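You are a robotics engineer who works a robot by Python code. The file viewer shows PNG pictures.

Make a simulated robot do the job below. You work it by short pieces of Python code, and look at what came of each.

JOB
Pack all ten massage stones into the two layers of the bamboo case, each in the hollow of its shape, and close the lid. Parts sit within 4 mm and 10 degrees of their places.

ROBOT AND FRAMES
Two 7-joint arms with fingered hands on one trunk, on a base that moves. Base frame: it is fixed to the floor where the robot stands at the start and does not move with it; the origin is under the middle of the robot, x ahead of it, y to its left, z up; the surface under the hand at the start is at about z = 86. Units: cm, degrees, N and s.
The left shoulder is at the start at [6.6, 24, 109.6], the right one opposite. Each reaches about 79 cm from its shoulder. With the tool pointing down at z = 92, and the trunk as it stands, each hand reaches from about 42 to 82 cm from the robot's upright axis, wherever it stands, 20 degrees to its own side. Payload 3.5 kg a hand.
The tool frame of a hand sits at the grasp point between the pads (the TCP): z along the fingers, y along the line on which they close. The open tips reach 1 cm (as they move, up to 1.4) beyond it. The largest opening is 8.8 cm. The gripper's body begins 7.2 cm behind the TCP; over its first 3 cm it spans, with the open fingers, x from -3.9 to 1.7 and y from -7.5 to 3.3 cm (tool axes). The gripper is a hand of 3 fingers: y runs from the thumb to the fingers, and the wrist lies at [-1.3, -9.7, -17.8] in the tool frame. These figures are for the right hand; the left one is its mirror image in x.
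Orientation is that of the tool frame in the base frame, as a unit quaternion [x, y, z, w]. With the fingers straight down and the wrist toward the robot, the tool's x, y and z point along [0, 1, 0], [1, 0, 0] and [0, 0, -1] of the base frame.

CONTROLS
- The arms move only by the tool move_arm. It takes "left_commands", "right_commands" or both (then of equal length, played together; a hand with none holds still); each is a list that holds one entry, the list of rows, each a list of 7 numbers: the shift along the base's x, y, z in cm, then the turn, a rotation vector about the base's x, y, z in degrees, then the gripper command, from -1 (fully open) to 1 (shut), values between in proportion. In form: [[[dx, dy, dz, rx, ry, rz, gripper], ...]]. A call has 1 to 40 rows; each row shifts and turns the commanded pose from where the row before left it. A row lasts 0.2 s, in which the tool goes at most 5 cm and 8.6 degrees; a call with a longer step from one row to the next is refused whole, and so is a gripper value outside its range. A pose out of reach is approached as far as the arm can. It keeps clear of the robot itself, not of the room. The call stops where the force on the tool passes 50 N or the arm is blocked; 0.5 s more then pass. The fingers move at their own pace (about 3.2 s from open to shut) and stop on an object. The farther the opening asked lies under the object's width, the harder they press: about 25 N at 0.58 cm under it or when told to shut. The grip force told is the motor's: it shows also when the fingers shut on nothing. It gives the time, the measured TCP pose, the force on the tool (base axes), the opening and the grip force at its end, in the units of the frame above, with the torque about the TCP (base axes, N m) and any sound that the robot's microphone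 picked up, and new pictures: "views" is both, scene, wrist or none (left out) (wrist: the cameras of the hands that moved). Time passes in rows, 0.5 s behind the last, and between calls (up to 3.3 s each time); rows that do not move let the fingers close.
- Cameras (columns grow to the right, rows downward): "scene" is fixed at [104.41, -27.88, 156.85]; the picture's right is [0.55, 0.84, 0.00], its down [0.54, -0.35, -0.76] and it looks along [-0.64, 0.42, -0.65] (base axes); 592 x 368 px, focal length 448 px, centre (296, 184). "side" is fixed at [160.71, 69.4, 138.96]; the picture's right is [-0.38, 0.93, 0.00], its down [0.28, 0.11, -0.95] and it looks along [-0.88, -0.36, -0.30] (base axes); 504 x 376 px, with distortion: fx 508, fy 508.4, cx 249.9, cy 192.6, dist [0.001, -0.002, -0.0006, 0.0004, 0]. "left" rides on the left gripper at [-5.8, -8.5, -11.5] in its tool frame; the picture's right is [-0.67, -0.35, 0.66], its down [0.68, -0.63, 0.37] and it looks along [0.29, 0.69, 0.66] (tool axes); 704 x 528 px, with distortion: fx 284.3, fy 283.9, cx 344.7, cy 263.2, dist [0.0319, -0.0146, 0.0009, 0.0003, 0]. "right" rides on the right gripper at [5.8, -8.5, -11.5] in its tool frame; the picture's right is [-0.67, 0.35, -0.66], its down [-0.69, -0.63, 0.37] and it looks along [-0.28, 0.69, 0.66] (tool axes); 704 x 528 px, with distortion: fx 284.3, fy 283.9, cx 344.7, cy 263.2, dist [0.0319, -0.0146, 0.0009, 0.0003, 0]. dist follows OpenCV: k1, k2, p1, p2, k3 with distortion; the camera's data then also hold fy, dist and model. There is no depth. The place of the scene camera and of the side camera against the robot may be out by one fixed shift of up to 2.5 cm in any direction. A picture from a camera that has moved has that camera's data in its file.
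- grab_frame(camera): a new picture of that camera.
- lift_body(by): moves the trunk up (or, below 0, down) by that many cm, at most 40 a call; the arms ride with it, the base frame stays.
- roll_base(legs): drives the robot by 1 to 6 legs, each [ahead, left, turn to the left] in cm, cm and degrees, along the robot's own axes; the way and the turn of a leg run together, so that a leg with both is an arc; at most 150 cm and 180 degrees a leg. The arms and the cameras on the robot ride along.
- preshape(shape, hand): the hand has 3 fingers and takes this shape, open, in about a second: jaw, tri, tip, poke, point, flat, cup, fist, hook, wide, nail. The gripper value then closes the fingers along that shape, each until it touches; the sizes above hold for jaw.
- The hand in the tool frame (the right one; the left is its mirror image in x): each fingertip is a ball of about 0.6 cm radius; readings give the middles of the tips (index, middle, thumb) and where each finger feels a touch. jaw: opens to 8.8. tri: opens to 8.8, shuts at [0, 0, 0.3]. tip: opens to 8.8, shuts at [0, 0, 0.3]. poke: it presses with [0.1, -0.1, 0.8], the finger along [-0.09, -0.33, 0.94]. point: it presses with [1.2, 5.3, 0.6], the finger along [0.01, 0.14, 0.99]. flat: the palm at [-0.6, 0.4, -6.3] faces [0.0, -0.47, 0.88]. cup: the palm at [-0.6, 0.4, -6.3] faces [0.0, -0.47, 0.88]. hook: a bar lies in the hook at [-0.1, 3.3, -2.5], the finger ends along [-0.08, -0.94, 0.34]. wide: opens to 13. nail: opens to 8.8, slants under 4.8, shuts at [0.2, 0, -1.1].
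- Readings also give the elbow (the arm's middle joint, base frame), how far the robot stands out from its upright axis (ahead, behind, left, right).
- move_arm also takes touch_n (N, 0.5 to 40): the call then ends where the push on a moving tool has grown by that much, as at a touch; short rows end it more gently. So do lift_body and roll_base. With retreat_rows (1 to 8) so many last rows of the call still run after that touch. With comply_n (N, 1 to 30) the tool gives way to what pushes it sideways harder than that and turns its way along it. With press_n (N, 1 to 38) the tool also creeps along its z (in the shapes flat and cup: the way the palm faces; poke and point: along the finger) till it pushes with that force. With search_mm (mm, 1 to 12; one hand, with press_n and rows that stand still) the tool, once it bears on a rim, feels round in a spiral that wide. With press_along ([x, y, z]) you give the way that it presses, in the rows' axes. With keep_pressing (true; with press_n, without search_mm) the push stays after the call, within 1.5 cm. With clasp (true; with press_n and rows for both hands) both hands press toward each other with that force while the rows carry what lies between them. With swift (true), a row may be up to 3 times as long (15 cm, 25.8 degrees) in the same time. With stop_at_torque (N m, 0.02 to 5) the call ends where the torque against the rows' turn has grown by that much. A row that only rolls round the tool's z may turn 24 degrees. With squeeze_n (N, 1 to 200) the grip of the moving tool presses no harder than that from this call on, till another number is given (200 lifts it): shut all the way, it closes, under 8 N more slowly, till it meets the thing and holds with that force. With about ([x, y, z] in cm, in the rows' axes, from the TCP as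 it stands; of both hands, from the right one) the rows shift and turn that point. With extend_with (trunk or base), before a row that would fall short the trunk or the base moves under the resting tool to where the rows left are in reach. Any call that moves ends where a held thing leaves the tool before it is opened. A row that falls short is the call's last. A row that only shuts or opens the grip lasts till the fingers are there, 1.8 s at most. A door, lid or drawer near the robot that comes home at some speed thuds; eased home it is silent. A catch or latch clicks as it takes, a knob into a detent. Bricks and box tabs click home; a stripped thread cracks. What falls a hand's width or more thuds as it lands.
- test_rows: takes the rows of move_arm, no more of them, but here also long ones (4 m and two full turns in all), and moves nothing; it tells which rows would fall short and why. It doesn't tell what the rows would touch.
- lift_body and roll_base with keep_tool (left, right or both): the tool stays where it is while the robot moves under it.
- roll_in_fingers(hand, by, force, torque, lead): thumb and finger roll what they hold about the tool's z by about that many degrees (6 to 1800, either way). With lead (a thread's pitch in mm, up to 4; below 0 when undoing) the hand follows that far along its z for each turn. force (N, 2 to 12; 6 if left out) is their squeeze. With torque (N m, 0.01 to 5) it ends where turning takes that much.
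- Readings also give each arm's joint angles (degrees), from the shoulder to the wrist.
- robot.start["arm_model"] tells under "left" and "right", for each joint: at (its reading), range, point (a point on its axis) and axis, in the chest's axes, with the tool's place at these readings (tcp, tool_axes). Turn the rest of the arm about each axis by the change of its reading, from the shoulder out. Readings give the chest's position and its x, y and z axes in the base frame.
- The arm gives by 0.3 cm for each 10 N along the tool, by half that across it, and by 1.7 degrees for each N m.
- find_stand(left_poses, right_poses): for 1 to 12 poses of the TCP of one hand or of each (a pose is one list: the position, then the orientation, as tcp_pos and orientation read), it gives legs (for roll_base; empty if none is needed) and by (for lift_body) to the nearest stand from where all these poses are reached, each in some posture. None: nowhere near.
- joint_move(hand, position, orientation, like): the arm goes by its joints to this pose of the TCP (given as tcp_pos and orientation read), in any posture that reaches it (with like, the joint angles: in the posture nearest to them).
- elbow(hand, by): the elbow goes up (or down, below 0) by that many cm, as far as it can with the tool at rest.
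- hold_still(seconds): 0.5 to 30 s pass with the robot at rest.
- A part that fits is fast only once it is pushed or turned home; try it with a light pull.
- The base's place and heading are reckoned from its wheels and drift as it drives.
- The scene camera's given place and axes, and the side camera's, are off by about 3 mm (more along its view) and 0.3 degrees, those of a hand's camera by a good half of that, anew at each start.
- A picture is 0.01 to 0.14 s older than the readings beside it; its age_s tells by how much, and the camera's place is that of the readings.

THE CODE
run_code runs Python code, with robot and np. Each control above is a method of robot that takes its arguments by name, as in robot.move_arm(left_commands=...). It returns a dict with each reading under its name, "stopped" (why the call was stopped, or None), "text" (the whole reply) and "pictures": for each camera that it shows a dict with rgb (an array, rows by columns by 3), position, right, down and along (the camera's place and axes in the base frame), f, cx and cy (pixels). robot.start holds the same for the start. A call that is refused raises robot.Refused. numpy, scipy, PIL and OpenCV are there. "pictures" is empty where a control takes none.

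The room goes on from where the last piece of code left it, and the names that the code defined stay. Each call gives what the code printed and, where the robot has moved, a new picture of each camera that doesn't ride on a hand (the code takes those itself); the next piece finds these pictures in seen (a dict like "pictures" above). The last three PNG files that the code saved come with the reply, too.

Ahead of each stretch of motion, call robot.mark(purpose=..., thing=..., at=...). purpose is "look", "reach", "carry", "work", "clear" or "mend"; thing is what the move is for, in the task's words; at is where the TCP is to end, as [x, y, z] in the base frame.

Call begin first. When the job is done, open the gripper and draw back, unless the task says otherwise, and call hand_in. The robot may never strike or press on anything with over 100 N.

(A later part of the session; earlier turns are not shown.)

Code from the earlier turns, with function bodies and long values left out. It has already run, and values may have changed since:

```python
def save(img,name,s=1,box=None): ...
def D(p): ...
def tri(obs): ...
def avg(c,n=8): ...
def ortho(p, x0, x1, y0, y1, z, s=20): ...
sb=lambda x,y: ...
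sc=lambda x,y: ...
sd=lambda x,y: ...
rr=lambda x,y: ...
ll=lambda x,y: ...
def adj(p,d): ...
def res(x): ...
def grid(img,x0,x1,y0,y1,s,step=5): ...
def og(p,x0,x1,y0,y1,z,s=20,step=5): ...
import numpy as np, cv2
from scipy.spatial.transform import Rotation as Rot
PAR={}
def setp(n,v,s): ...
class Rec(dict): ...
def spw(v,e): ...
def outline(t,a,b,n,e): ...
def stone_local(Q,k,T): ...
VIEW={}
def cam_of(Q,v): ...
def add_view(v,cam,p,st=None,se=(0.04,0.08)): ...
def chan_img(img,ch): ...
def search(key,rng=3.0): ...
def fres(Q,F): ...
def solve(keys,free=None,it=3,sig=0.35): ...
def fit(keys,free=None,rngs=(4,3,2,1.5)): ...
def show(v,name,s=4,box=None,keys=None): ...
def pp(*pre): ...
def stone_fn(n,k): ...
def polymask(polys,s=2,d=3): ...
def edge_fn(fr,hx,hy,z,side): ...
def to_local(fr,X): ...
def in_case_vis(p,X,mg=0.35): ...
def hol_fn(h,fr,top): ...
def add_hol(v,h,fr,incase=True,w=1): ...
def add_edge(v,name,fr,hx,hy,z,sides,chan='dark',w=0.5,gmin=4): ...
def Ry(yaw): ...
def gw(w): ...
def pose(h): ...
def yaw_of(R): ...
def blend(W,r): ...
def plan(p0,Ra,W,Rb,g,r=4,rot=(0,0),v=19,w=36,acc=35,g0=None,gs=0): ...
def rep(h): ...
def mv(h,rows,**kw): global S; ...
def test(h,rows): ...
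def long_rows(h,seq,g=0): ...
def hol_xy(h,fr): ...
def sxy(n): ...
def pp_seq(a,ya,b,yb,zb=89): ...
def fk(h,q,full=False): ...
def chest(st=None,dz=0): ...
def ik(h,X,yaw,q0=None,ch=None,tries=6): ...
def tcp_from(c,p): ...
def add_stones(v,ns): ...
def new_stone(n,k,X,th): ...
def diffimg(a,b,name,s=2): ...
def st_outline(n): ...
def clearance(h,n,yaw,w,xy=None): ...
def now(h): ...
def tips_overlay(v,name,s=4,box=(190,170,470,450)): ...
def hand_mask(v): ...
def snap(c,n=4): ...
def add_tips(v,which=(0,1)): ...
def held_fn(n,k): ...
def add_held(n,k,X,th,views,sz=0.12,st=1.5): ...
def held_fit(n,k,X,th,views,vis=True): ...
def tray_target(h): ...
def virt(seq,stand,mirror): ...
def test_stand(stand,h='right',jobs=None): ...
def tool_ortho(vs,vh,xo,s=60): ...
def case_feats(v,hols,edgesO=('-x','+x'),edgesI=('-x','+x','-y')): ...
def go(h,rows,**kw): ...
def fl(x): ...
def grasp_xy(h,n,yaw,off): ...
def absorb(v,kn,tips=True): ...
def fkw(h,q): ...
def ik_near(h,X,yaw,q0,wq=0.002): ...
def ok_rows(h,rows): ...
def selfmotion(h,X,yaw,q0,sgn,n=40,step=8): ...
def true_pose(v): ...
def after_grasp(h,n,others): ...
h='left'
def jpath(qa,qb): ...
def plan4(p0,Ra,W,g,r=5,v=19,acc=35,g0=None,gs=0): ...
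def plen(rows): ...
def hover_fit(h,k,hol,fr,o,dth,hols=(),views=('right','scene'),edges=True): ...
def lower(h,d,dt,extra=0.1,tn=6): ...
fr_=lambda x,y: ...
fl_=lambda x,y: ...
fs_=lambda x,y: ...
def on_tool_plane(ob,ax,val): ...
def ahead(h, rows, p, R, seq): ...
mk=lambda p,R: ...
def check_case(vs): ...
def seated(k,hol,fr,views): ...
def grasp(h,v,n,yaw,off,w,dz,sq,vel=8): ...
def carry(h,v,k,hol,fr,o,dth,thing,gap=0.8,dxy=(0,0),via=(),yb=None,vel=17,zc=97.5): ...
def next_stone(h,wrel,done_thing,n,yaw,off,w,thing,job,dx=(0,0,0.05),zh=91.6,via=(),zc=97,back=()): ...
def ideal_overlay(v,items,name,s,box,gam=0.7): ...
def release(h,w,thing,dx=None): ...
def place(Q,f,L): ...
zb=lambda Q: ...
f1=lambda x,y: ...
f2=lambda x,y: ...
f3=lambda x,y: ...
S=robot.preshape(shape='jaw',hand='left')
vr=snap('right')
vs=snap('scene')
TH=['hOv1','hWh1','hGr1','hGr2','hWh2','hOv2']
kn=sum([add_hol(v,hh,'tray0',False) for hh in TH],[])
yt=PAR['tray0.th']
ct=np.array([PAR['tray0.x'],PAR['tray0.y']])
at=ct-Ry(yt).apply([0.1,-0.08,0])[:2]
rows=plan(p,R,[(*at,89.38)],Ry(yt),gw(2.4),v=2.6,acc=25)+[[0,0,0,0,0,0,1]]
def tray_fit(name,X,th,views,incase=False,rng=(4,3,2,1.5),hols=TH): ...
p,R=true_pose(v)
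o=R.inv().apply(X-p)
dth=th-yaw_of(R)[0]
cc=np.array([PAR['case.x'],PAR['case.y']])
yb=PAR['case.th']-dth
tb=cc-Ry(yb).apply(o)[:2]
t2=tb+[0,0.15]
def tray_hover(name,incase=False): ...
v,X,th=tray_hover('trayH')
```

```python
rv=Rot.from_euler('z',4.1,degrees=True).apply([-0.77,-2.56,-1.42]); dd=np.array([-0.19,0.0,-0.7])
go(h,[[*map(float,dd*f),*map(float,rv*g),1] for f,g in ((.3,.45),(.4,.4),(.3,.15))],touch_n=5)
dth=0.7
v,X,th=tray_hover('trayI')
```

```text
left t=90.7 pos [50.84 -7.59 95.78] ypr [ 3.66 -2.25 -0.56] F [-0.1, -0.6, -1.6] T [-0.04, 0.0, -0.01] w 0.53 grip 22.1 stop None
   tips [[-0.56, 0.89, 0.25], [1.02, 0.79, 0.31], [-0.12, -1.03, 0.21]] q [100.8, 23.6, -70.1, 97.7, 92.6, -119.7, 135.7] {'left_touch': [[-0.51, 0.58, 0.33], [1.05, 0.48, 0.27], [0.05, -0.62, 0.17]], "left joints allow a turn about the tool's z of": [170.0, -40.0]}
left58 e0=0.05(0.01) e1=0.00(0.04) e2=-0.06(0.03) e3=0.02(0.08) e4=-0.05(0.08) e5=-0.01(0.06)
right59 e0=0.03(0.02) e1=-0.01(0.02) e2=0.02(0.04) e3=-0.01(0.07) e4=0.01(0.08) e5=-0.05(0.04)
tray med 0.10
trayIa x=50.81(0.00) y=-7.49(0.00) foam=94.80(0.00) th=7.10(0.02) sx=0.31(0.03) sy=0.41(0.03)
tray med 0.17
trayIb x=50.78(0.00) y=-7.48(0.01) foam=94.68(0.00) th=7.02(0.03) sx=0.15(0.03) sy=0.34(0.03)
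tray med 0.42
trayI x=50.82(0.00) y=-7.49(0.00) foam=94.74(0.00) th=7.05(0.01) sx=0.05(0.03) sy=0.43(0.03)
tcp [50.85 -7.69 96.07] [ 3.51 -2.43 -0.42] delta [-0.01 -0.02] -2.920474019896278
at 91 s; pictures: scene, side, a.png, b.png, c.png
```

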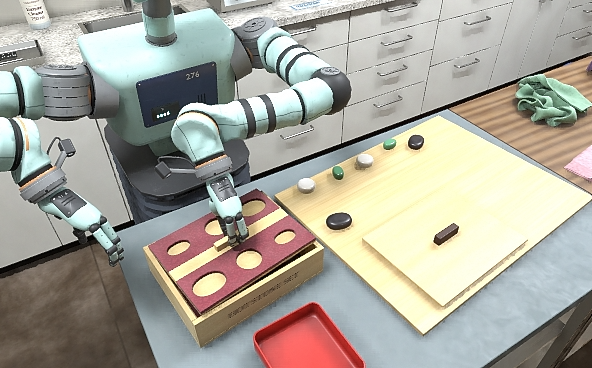

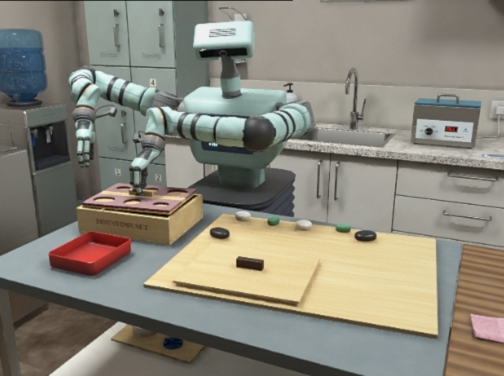

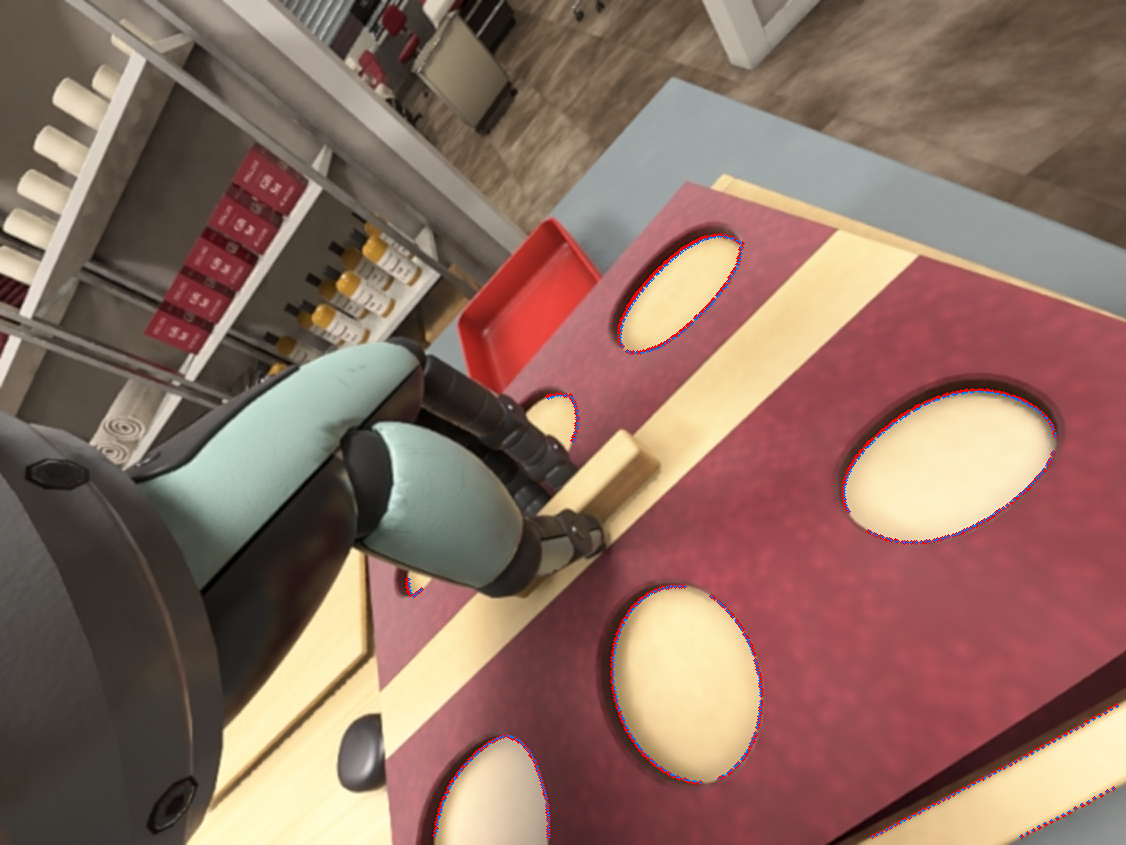

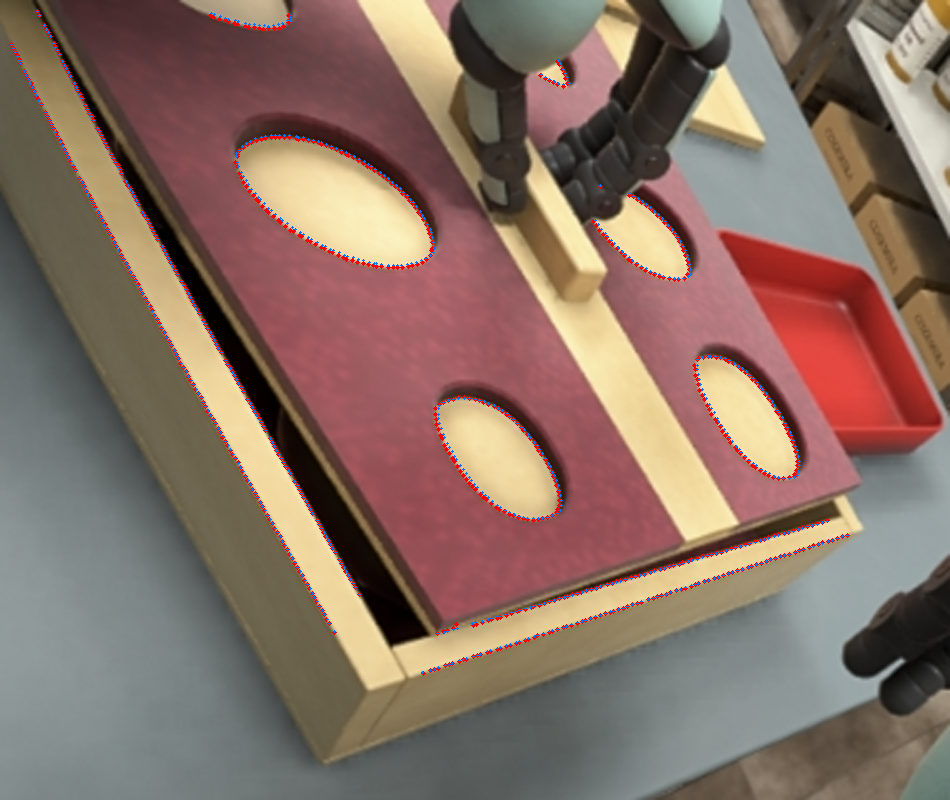

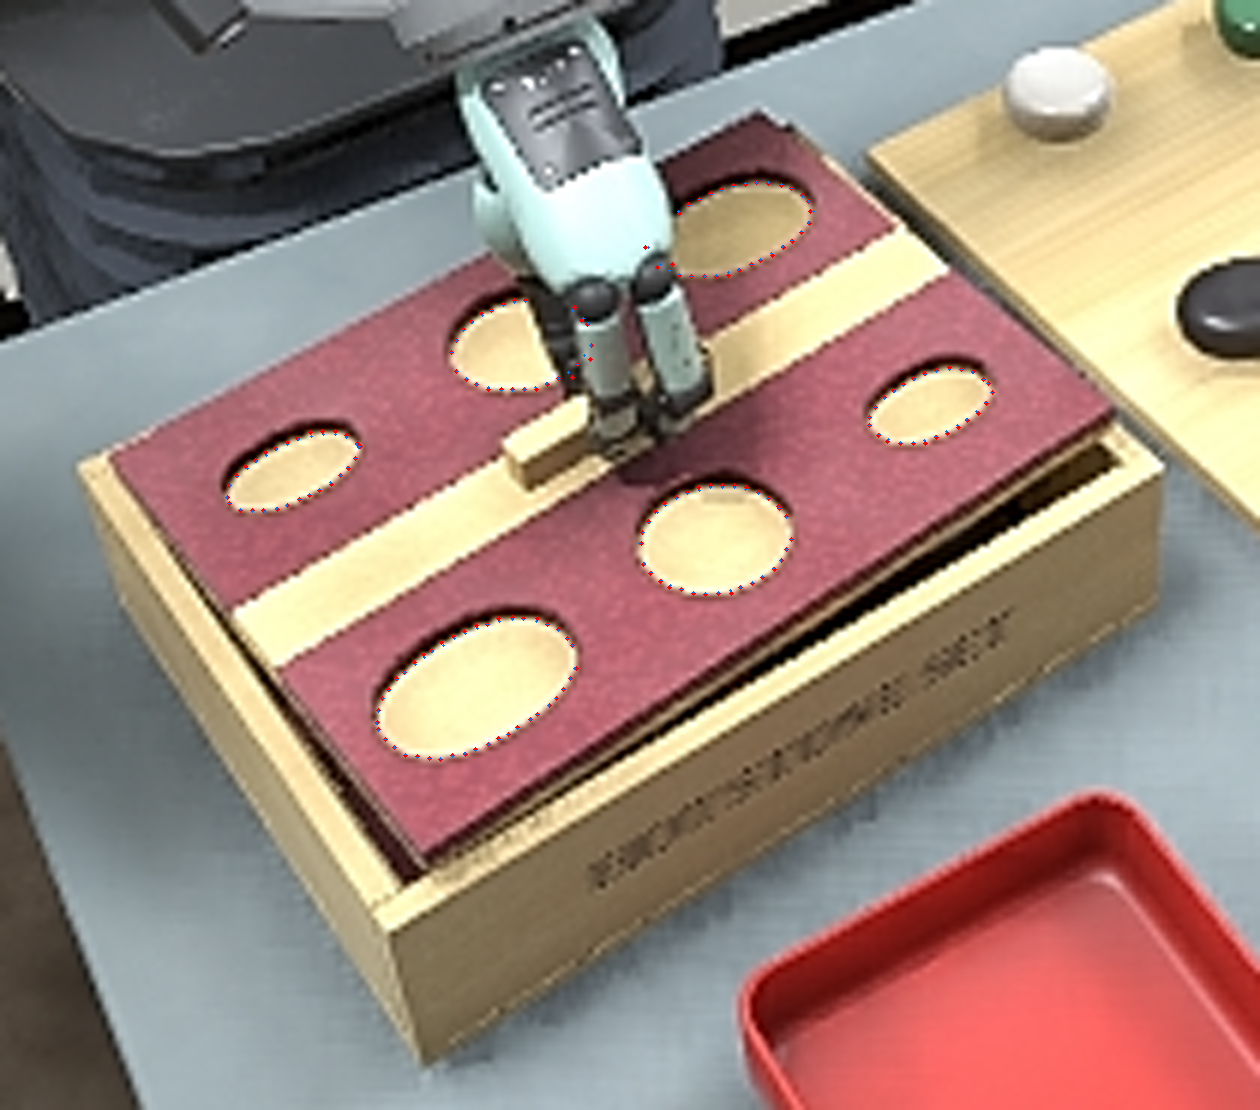

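```python
rv=np.array([-0.2,0.1,-2.9]); dd=np.array([0.0,0.0,-0.15])
go(h,[[*map(float,dd*g),*map(float,rv*g),1] for g in (.2,.3,.3,.2)],touch_n=5)
dth=3.5
v,X,th=tray_hover('trayJ')
```

```text
left t=91.9 pos [50.97 -7.61 95.77] ypr [ 0.51 -2.26 -1.14] F [1.0, 0.6, -1.1] T [-0.01, 0.02, 0.02] w 0.57 grip 22.3 stop None
   tips [[-0.56, 0.89, 0.25], [0.89, 0.85, 0.24], [-0.12, -1.03, 0.21]] q [99.3, 24.5, -68.9, 98.9, 90.3, -117.5, 131.7] {'left_touch': [[-0.49, 0.64, 0.28], [0.94, 0.45, 0.31], [-0.03, -0.6, 0.13]], "left joints allow a turn about the tool's z of": [170.0, -50.0]}
left61 e0=-0.01(0.01) e1=-0.00(0.04) e2=0.00(0.04) e3=-0.00(0.08) e4=0.00(0.08) e5=-0.04(0.05)
right62 e0=0.04(0.02) e1=-0.01(0.02) e2=0.02(0.04) e3=-0.01(0.07) e4=0.00(0.08) e5=-0.03(0.04)
tray med 0.15
trayJa x=50.77(0.00) y=-7.39(0.00) foam=94.65(0.00) th=3.00(0.02) sx=0.32(0.03) sy=0.23(0.03)
tray med 0.17
trayJb x=50.81(0.00) y=-7.45(0.01) foam=94.59(0.00) th=3.00(0.03) sx=0.27(0.03) sy=0.17(0.03)
tray med 0.29
trayJ x=50.78(0.00) y=-7.39(0.00) foam=94.62(0.00) th=2.96(0.01) sx=0.22(0.02) sy=0.20(0.02)
tcp [50.79 -7.58 95.92] [ 0.47 -2.3  -0.88] delta [ 0.02 -0.11] 1.173791014095523
at 92 s; pictures: scene, side, a.png, b.png, c.png
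```

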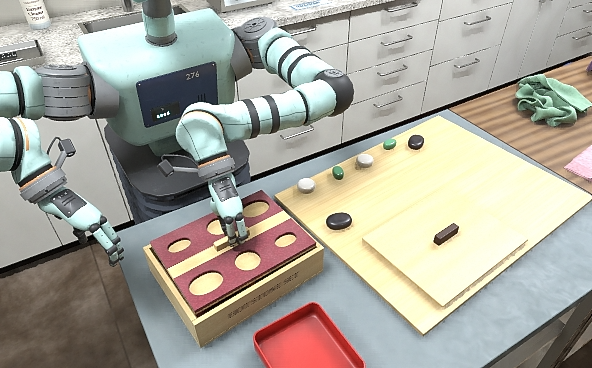

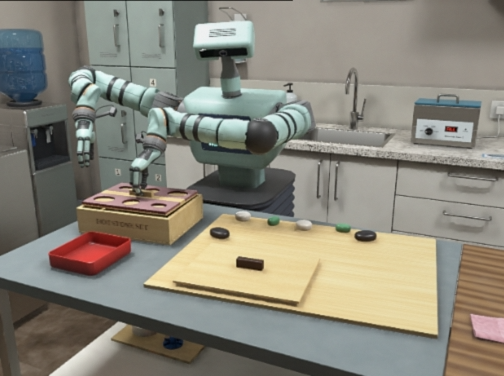

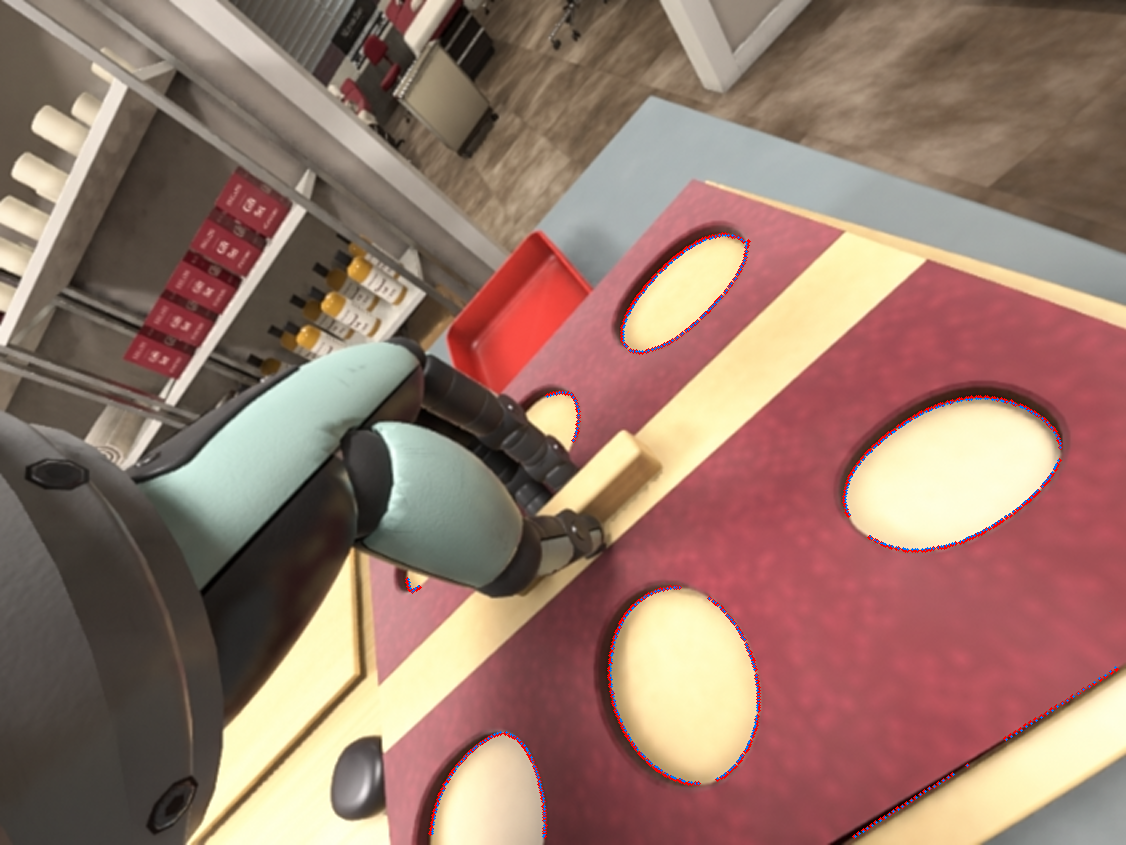

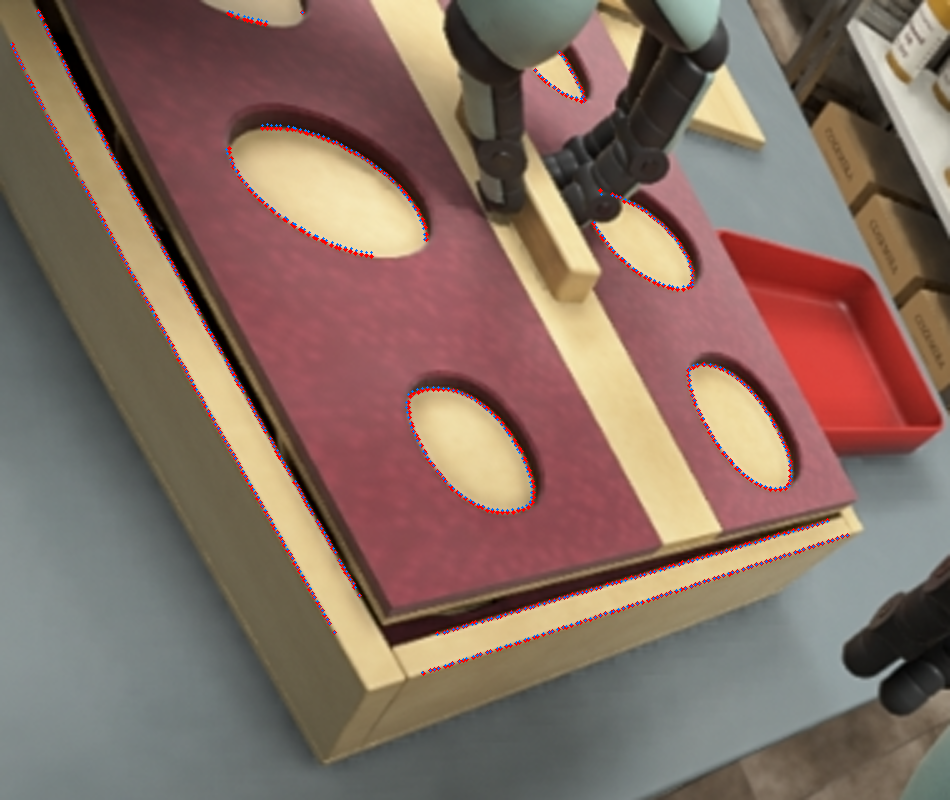

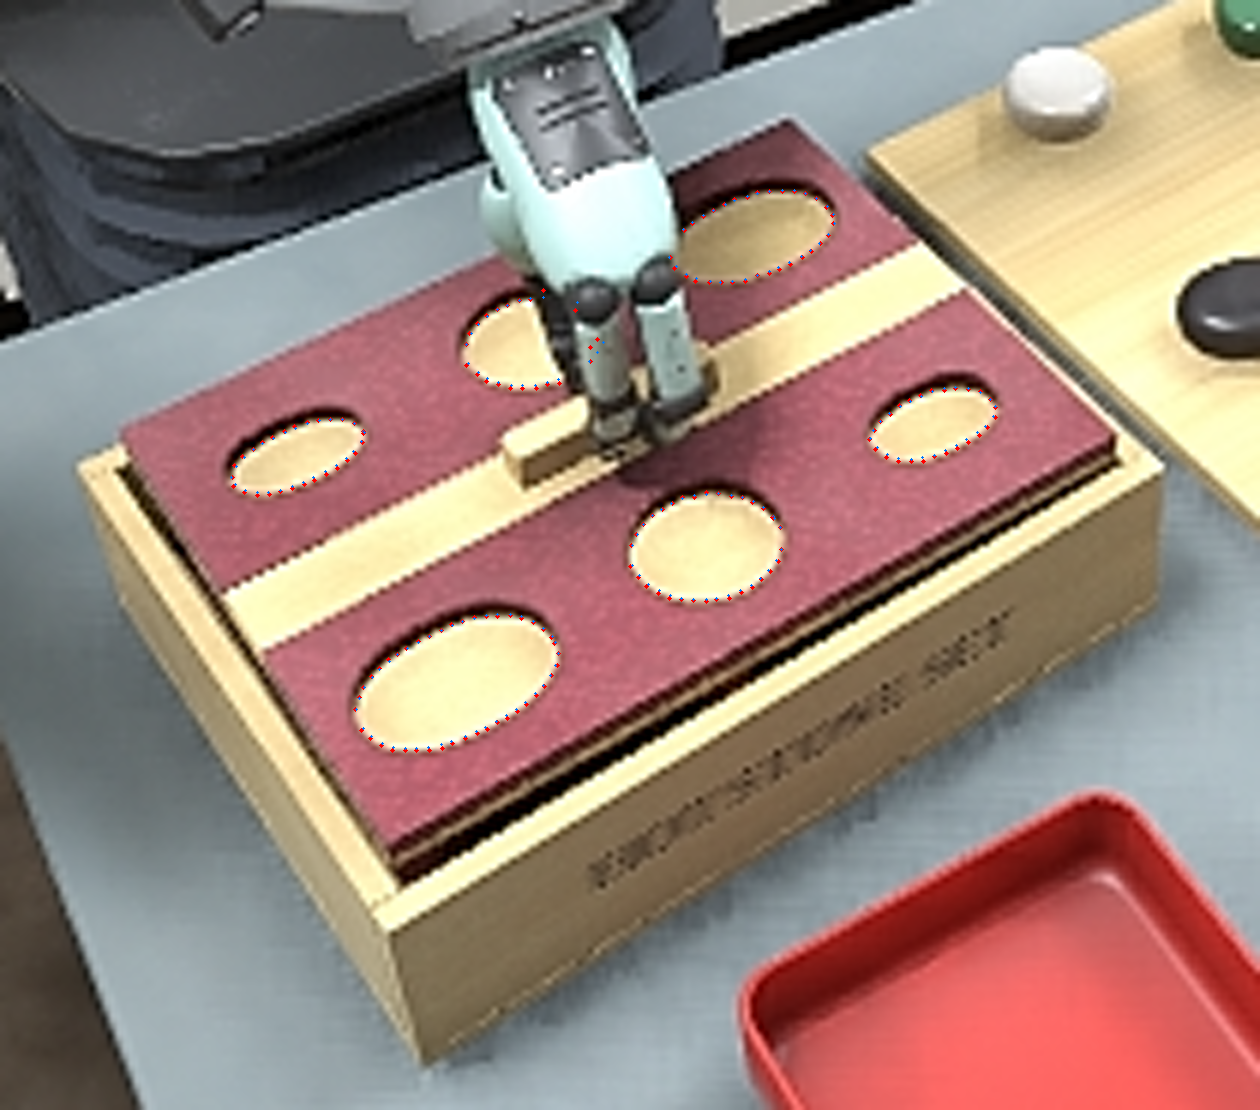

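```python
for i in range(8):
    q=snap('left',1); ks_=sum([add_hol(q,hh,'trayJa',False) for hh in ('hGr1','hOv2','hWh1')],[])
    fit(ks_,lambda n:n.startswith('trayJa.'),(2,1.5)); print(VIEW[q]['p']['age_s'],round(PAR['trayJa.th'],2))
```

```text
0.037 3.05
0.037 3.05
0.037 3.05
0.037 3.05
0.037 3.05
0.037 3.05
0.037 3.05
0.037 3.05
at 92 s; pictures: none, as the robot has not moved
```

```python
rows=[[0,-0.02,-.08,0,0,.35,1],[0,-0.03,-.1,0,0,.4,1],[0,0,-.14,0,0,.3,1],[0,0,-.2,0,0,.1,1],[0,0,-.22,0,0,0,1],[0,0,-.2,0,0,0,1]]
go(h,rows,touch_n=3)
dth=2.5
v,X,th=tray_hover('trayK')
```

```text
left t=93.6 pos [50.83 -7.61 94.76] ypr [ 1.47 -2.01 -0.92] F [1.1, -0.6, -2.2] T [-0.01, 0.0, 0.02] w 0.54 grip 21.7 stop None
   tips [[-0.56, 0.89, 0.25], [1.05, 0.95, 0.3], [0.02, -0.92, 0.11]] q [98.7, 24.0, -69.9, 98.6, 89.5, -117.4, 132.7] {'left_touch': [[-0.44, 0.56, 0.27], [0.96, 0.52, 0.31], [0.01, -0.63, 0.13]], "left joints allow a turn about the tool's z of": [170.0, -50.0]}
Traceback (most recent call last):
  File "code60", line 5, in <module>
    v,X,th=tray_hover('trayK')
           ~~~~~~~~~~^^^^^^^^^
  File "code56", line 12, in tray_hover
    fit(ks_,lambda n:n.startswith(q+'.'),(3,2,1.5)); pp(q)
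    ~~~^^^^^^^^^^^^^^^^^^^^^^^^^^^^^^^^^^^^^^^^^^^^
ValueError: need at least one array to concatenate
at 94 s; pictures: scene, side
```

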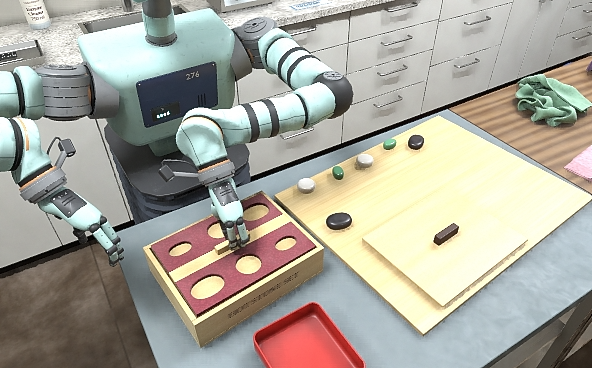

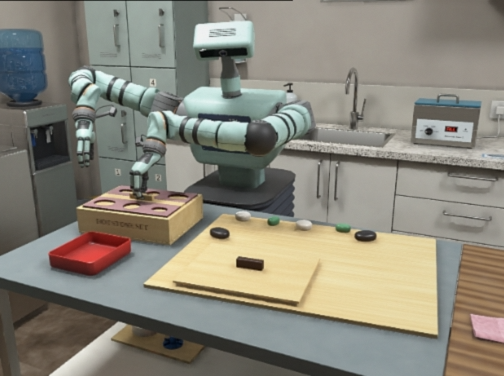

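```python
_fit=fit
def fit(keys,free=None,rngs=(4,3,2,1.5)):
    try: return _fit(keys,free,rngs)
    except ValueError: return float('nan')
v,X,th=tray_hover('trayK')
```

```text
left75 e0=0.00(0.00) e1=0.00(0.00) e2=0.00(0.00) e3=0.00(0.00) e4=0.00(0.00) e5=0.00(0.00)
right76 e0=0.03(0.02) e1=-0.01(0.02) e2=0.03(0.04) e3=0.02(0.07) e4=-0.01(0.08) e5=-0.04(0.04)
tray med 0.10
trayKa x=50.88(0.00) y=-7.33(0.00) foam=93.52(0.00) th=3.60(0.02) sx=-0.19(0.03) sy=-0.10(0.03)
tray med 0.11
trayKb x=50.80(0.00) y=-7.40(0.01) foam=93.59(0.00) th=3.60(0.03) sx=-0.20(0.03) sy=-0.08(0.03)
tray med 0.20
trayK x=50.87(0.00) y=-7.34(0.00) foam=93.53(0.00) th=3.64(0.01) sx=-0.17(0.02) sy=-0.03(0.02)
tcp [50.92 -7.56 94.8 ] [ 1.32 -2.1  -0.8 ] delta [-0.07 -0.16] 0.49511954424350835
at 94 s; pictures: a.png, b.png, c.png
```

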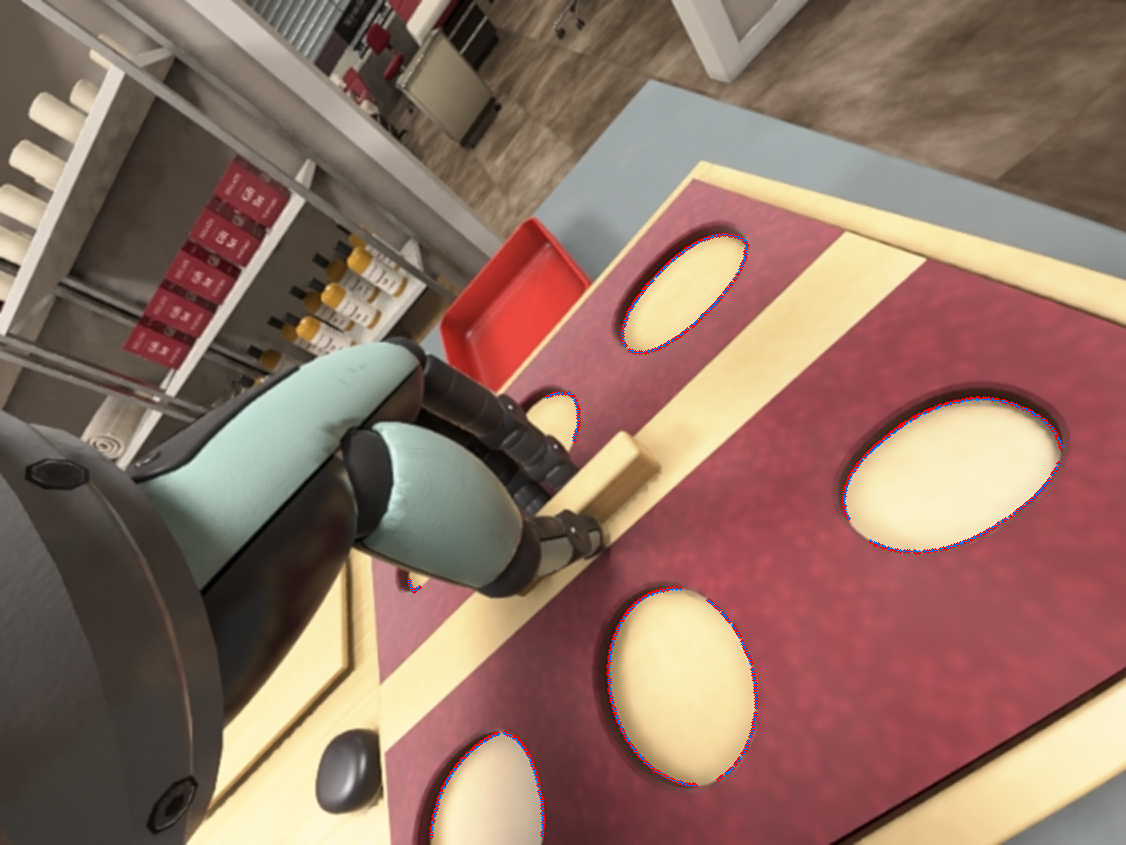

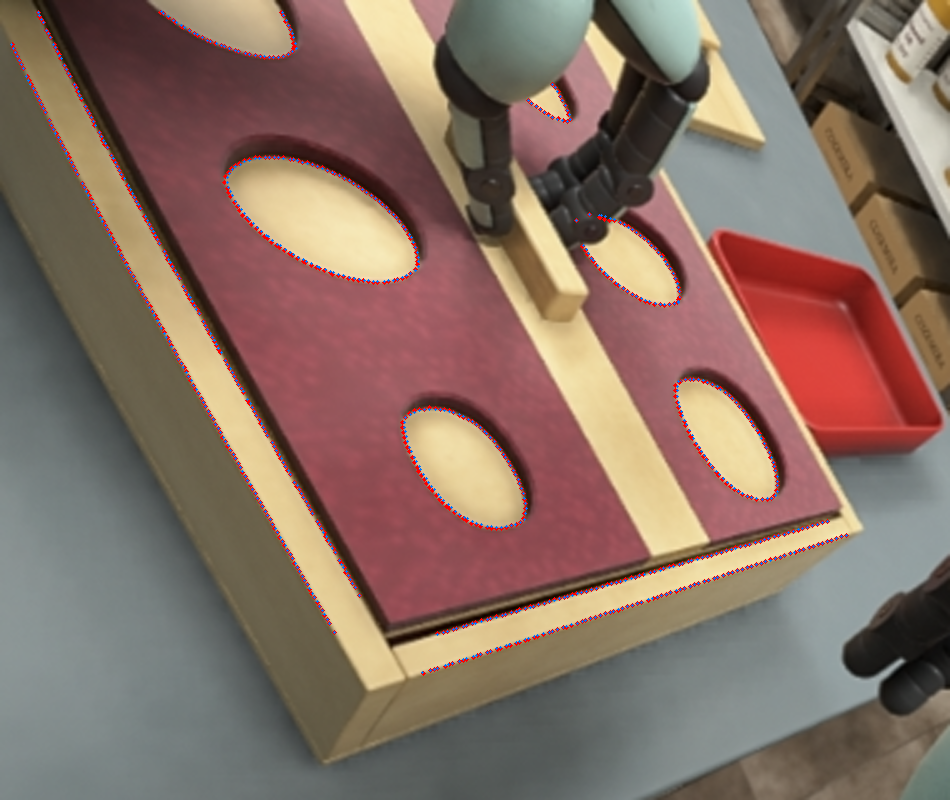

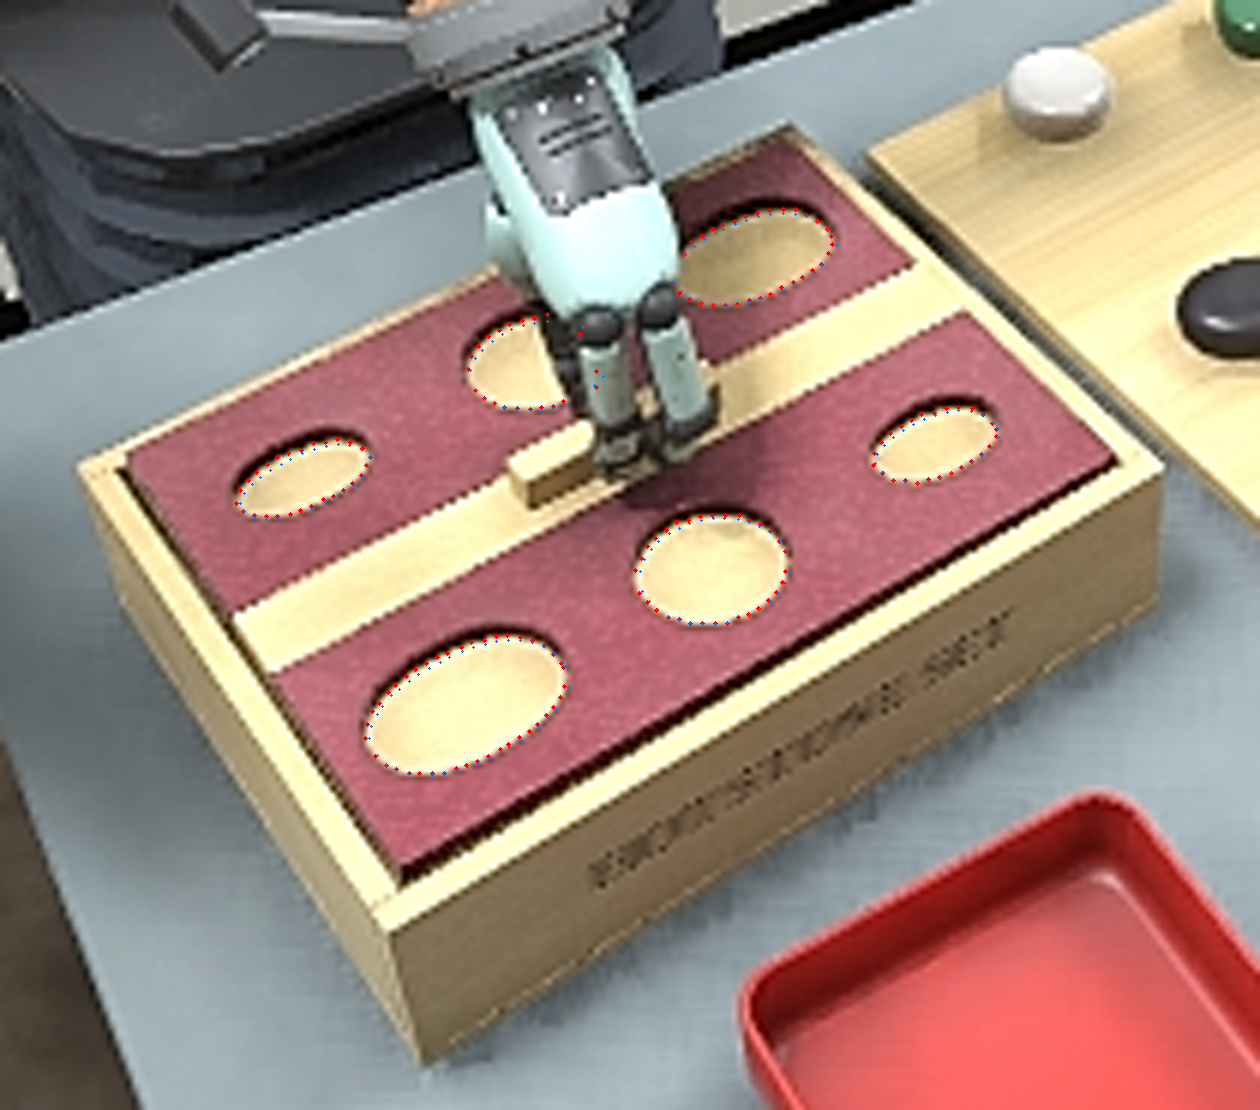

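```python
rows=[[0,-.05,-.3,0,0,.2,1],[0,-.05,-.45,0,0,.2,1]]+[[0,0,-z,0,0,0,1] for z in (.5,.5,.45,.35,.25,.15)]
go(h,rows,touch_n=6)
v,X,th=tray_hover('trayL',True)
```

```text
left t=95.5 pos [50.81 -7.88 92.01] ypr [ 1.96 -2.09 -1.01] F [0.6, -0.8, -0.3] T [-0.02, -0.03, 0.02] w 0.54 grip 21.4 stop None
   tips [[-0.56, 0.89, 0.25], [1.05, 0.95, 0.3], [0.02, -0.92, 0.11]] q [95.2, 22.3, -71.0, 97.9, 85.2, -116.7, 133.2] {'left_touch': [[-0.52, 0.65, 0.31], [0.99, 0.47, 0.26], [0.02, -0.65, 0.17]], "left joints allow a turn about the tool's z of": [170.0, -40.0]}
left78 e0=-0.02(0.00) e1=-0.01(0.01) e2=0.03(0.01) e3=-0.02(0.06) e4=-0.10(0.05) e5=-0.02(0.04)
right79 e0=0.01(0.01) e1=-0.04(0.01) e2=0.08(0.03) e3=0.03(0.06) e4=-0.08(0.07) e5=-0.02(0.04)
tray med 0.10
trayLa x=50.74(0.00) y=-7.59(0.00) foam=90.81(0.00) th=3.83(0.02) sx=0.13(0.03) sy=0.01(0.03)
tray med 0.13
trayLb x=50.74(0.00) y=-7.57(0.01) foam=90.82(0.01) th=3.78(0.02) sx=0.14(0.04) sy=0.08(0.03)
tray med 0.17
trayL x=50.74(0.00) y=-7.59(0.00) foam=90.82(0.00) th=3.83(0.01) sx=0.12(0.02) sy=0.03(0.02)
tcp [50.77 -7.82 92.07] [ 1.86 -2.2  -0.77] delta [0.06 0.08] 0.30067752249401103
at 96 s; pictures: scene, side, a.png, b.png, c.png
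```

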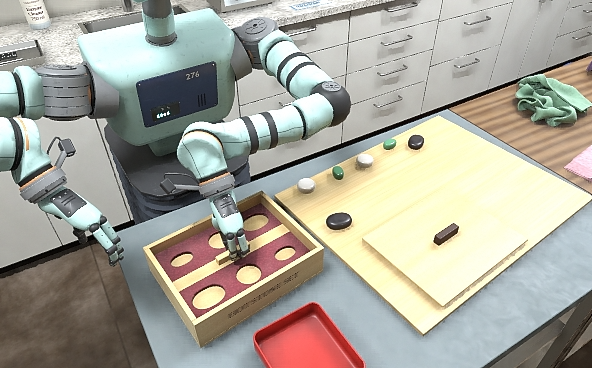

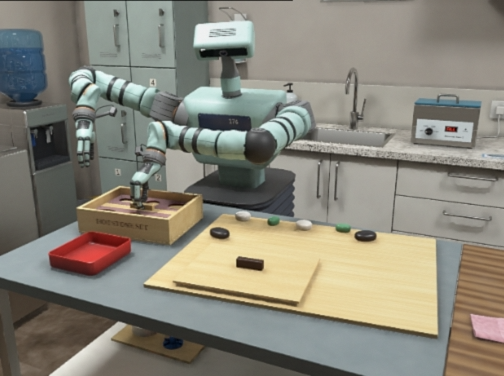

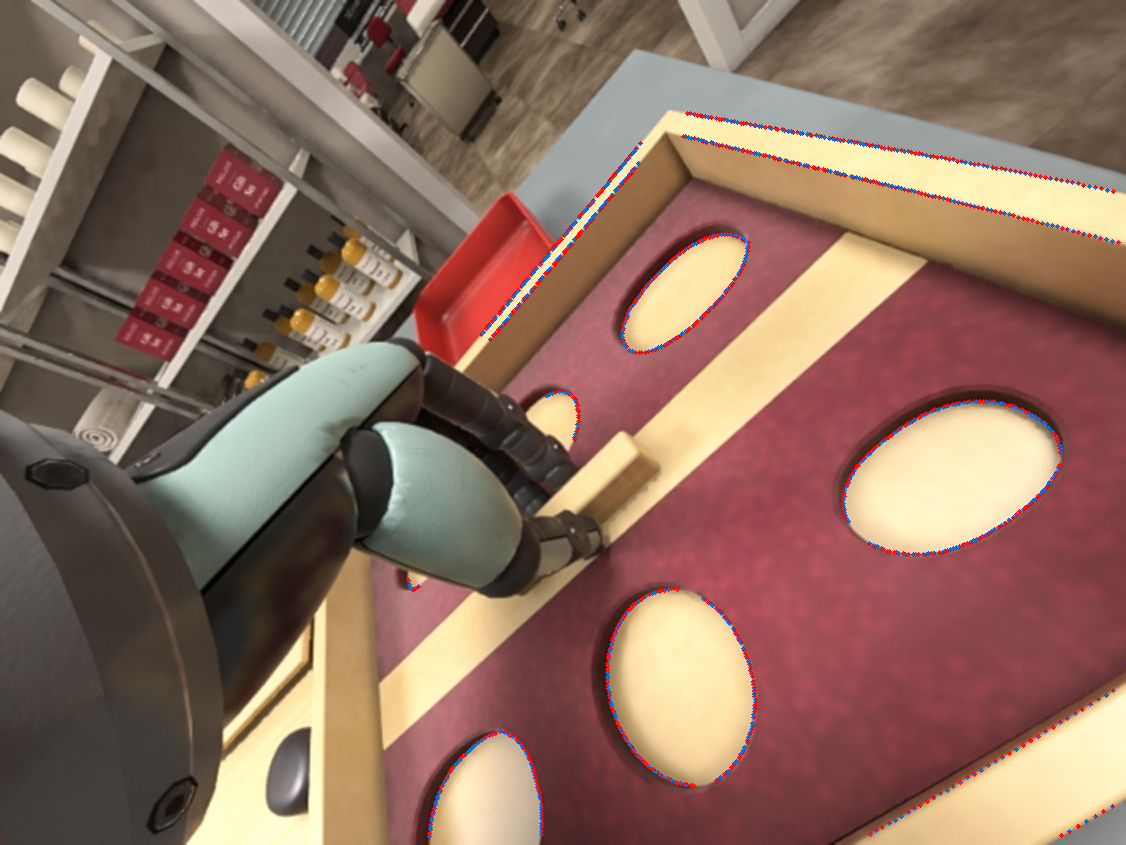

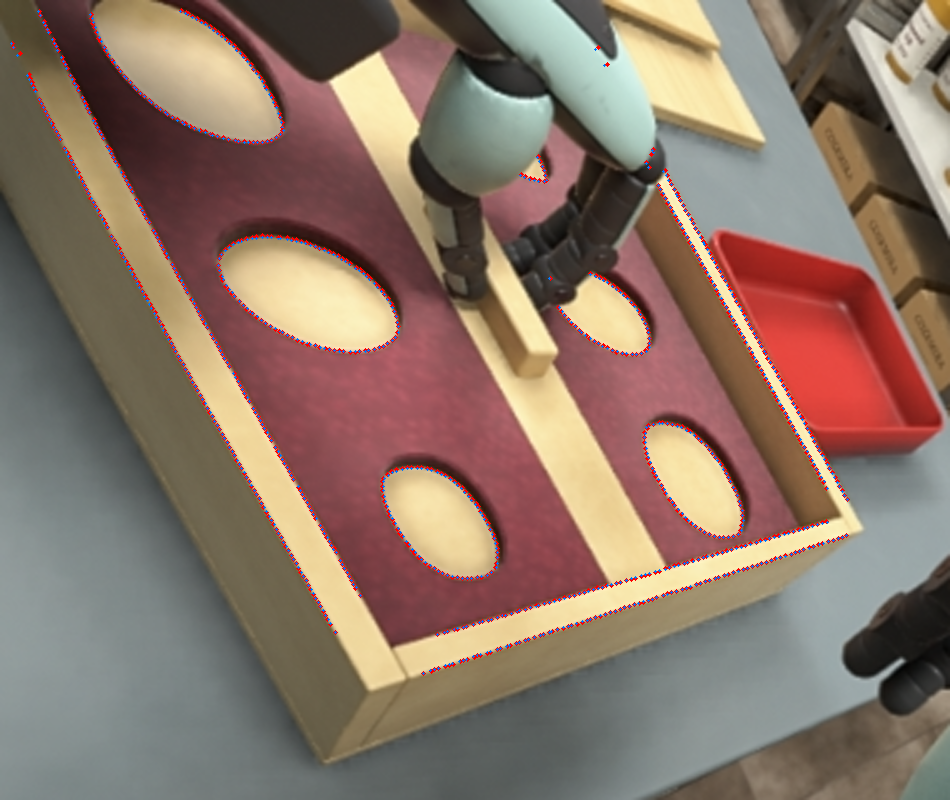

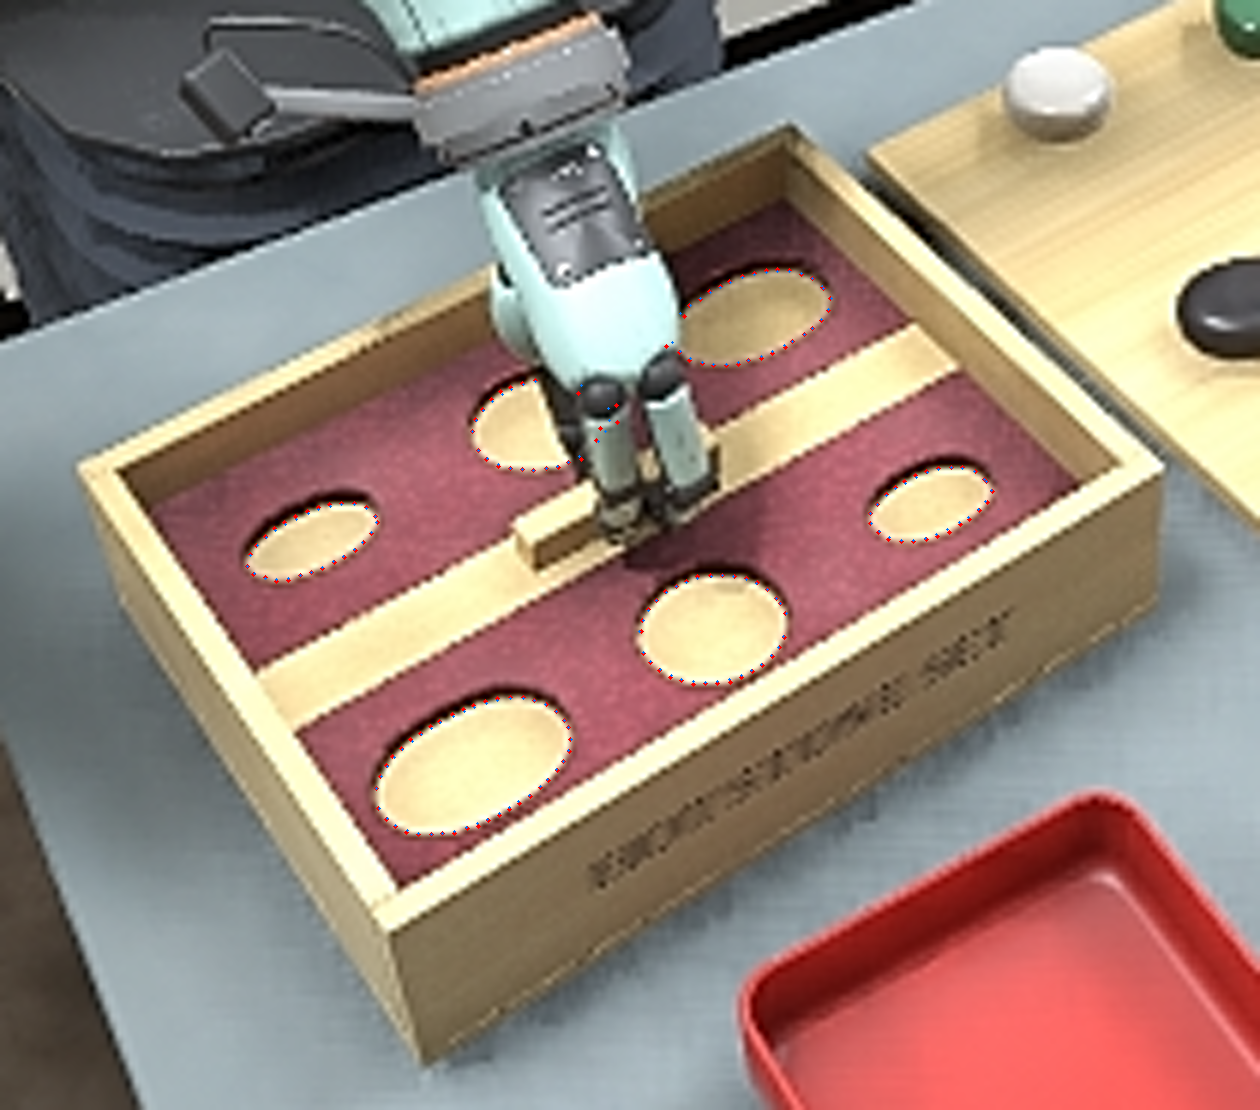

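```python
def cyc(n,yaw,hol,yb,via=(),back=()):
    a=sxy(n); b=hol_xy(hol,'trayL')
    return list(via)+[((*a,96),yaw),((*a,88.7),yaw),((*a,96),yaw)]+list(back)+[((*b,97),yb),((*b,91.8),yb),((*b,96),yb)]
p,R=pose(h); st=[((*p[:2],96),2)]
CY={'ovB':cyc('sOvB',32,'hOv1',4),'whB':cyc('sWhB',-20,'hWh1',-20),'whB0':cyc('sWhB',4,'hWh1',4),'whB40':cyc('sWhB',-45,'hWh1',-45),'grB':cyc('sGrB',5,'hGr1',4),'grB2':cyc('sGrB',5,'hGr2',4),'grBv':cyc('sGrB',5,'hGr1',4,back=[((48,32,96.5),0)]),
'grA':cyc('sGrA',69,'hGr2',4),'grA1':cyc('sGrA',69,'hGr1',4),'grA-':cyc('sGrA',-111,'hGr1',4),'whA':cyc('sWhA',-45,'hWh2',-45),'whA60':cyc('sWhA',-60,'hWh2',-60),'whA80':cyc('sWhA',-60,'hWh2',-80),'whA1':cyc('sWhA',-45,'hWh1',-45),'ovA':cyc('sOvA',-17.5,'hOv2',4),'ovA1':cyc('sOvA',-17.5,'hOv1',4),'ovB2':cyc('sOvB',32,'hOv2',4)}
for k,c in CY.items(): print(k,ok_rows(h,long_rows(h,st+c))[:140])
for n,y,w in (('sOvB',32,5.4),('sWhB',-45,5.7),('sGrB',5,4),('sGrA',69,4),('sWhA',-45,5.7),('sOvA',-17,5.4)): print(n,clearance(h,n,y,w))
```

```text
ovB every row is in reach
whB every row is in reach
whB0 left hand would fall short: row 5, 6, 7 (row 5: joint 1, 2 at its end (1 is at the shoulder); short by 21.4 cm and 0.0 degrees; another post
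whB40 every row is in reach
grB left hand would fall short: row 5, 6, 7 (row 5: joint 1, 2 at its end (1 is at the shoulder); short by 29.8 cm and 0.0 degrees; another post
grB2 every row is in reach
grBv every row is in reach
grA left hand would fall short: row 2, 3, 4 (row 2: joint 3, 7 at its end (1 is at the shoulder); short by 2.8 cm and 5.0 degrees; another postu
grA1 left hand would fall short: row 2, 3, 4, 5 (row 2: joint 3, 7 at its end (1 is at the shoulder); short by 2.8 cm and 5.0 degrees; another po
grA- every row is in reach
whA every row is in reach
whA60 every row is in reach
whA80 every row is in reach
whA1 every row is in reach
ovA every row is in reach
ovA1 every row is in reach
ovB2 every row is in reach
sOvB (2.07, 'sGrB')
sWhB (4.16, 'sGrA')
sGrB (2.14, 'sOvB')
sGrA (3.02, 'sWhB')
sWhA (5.32, 'sGrA')
sOvA (7.64, 'sWhA')
at 96 s; pictures: scene, side
```

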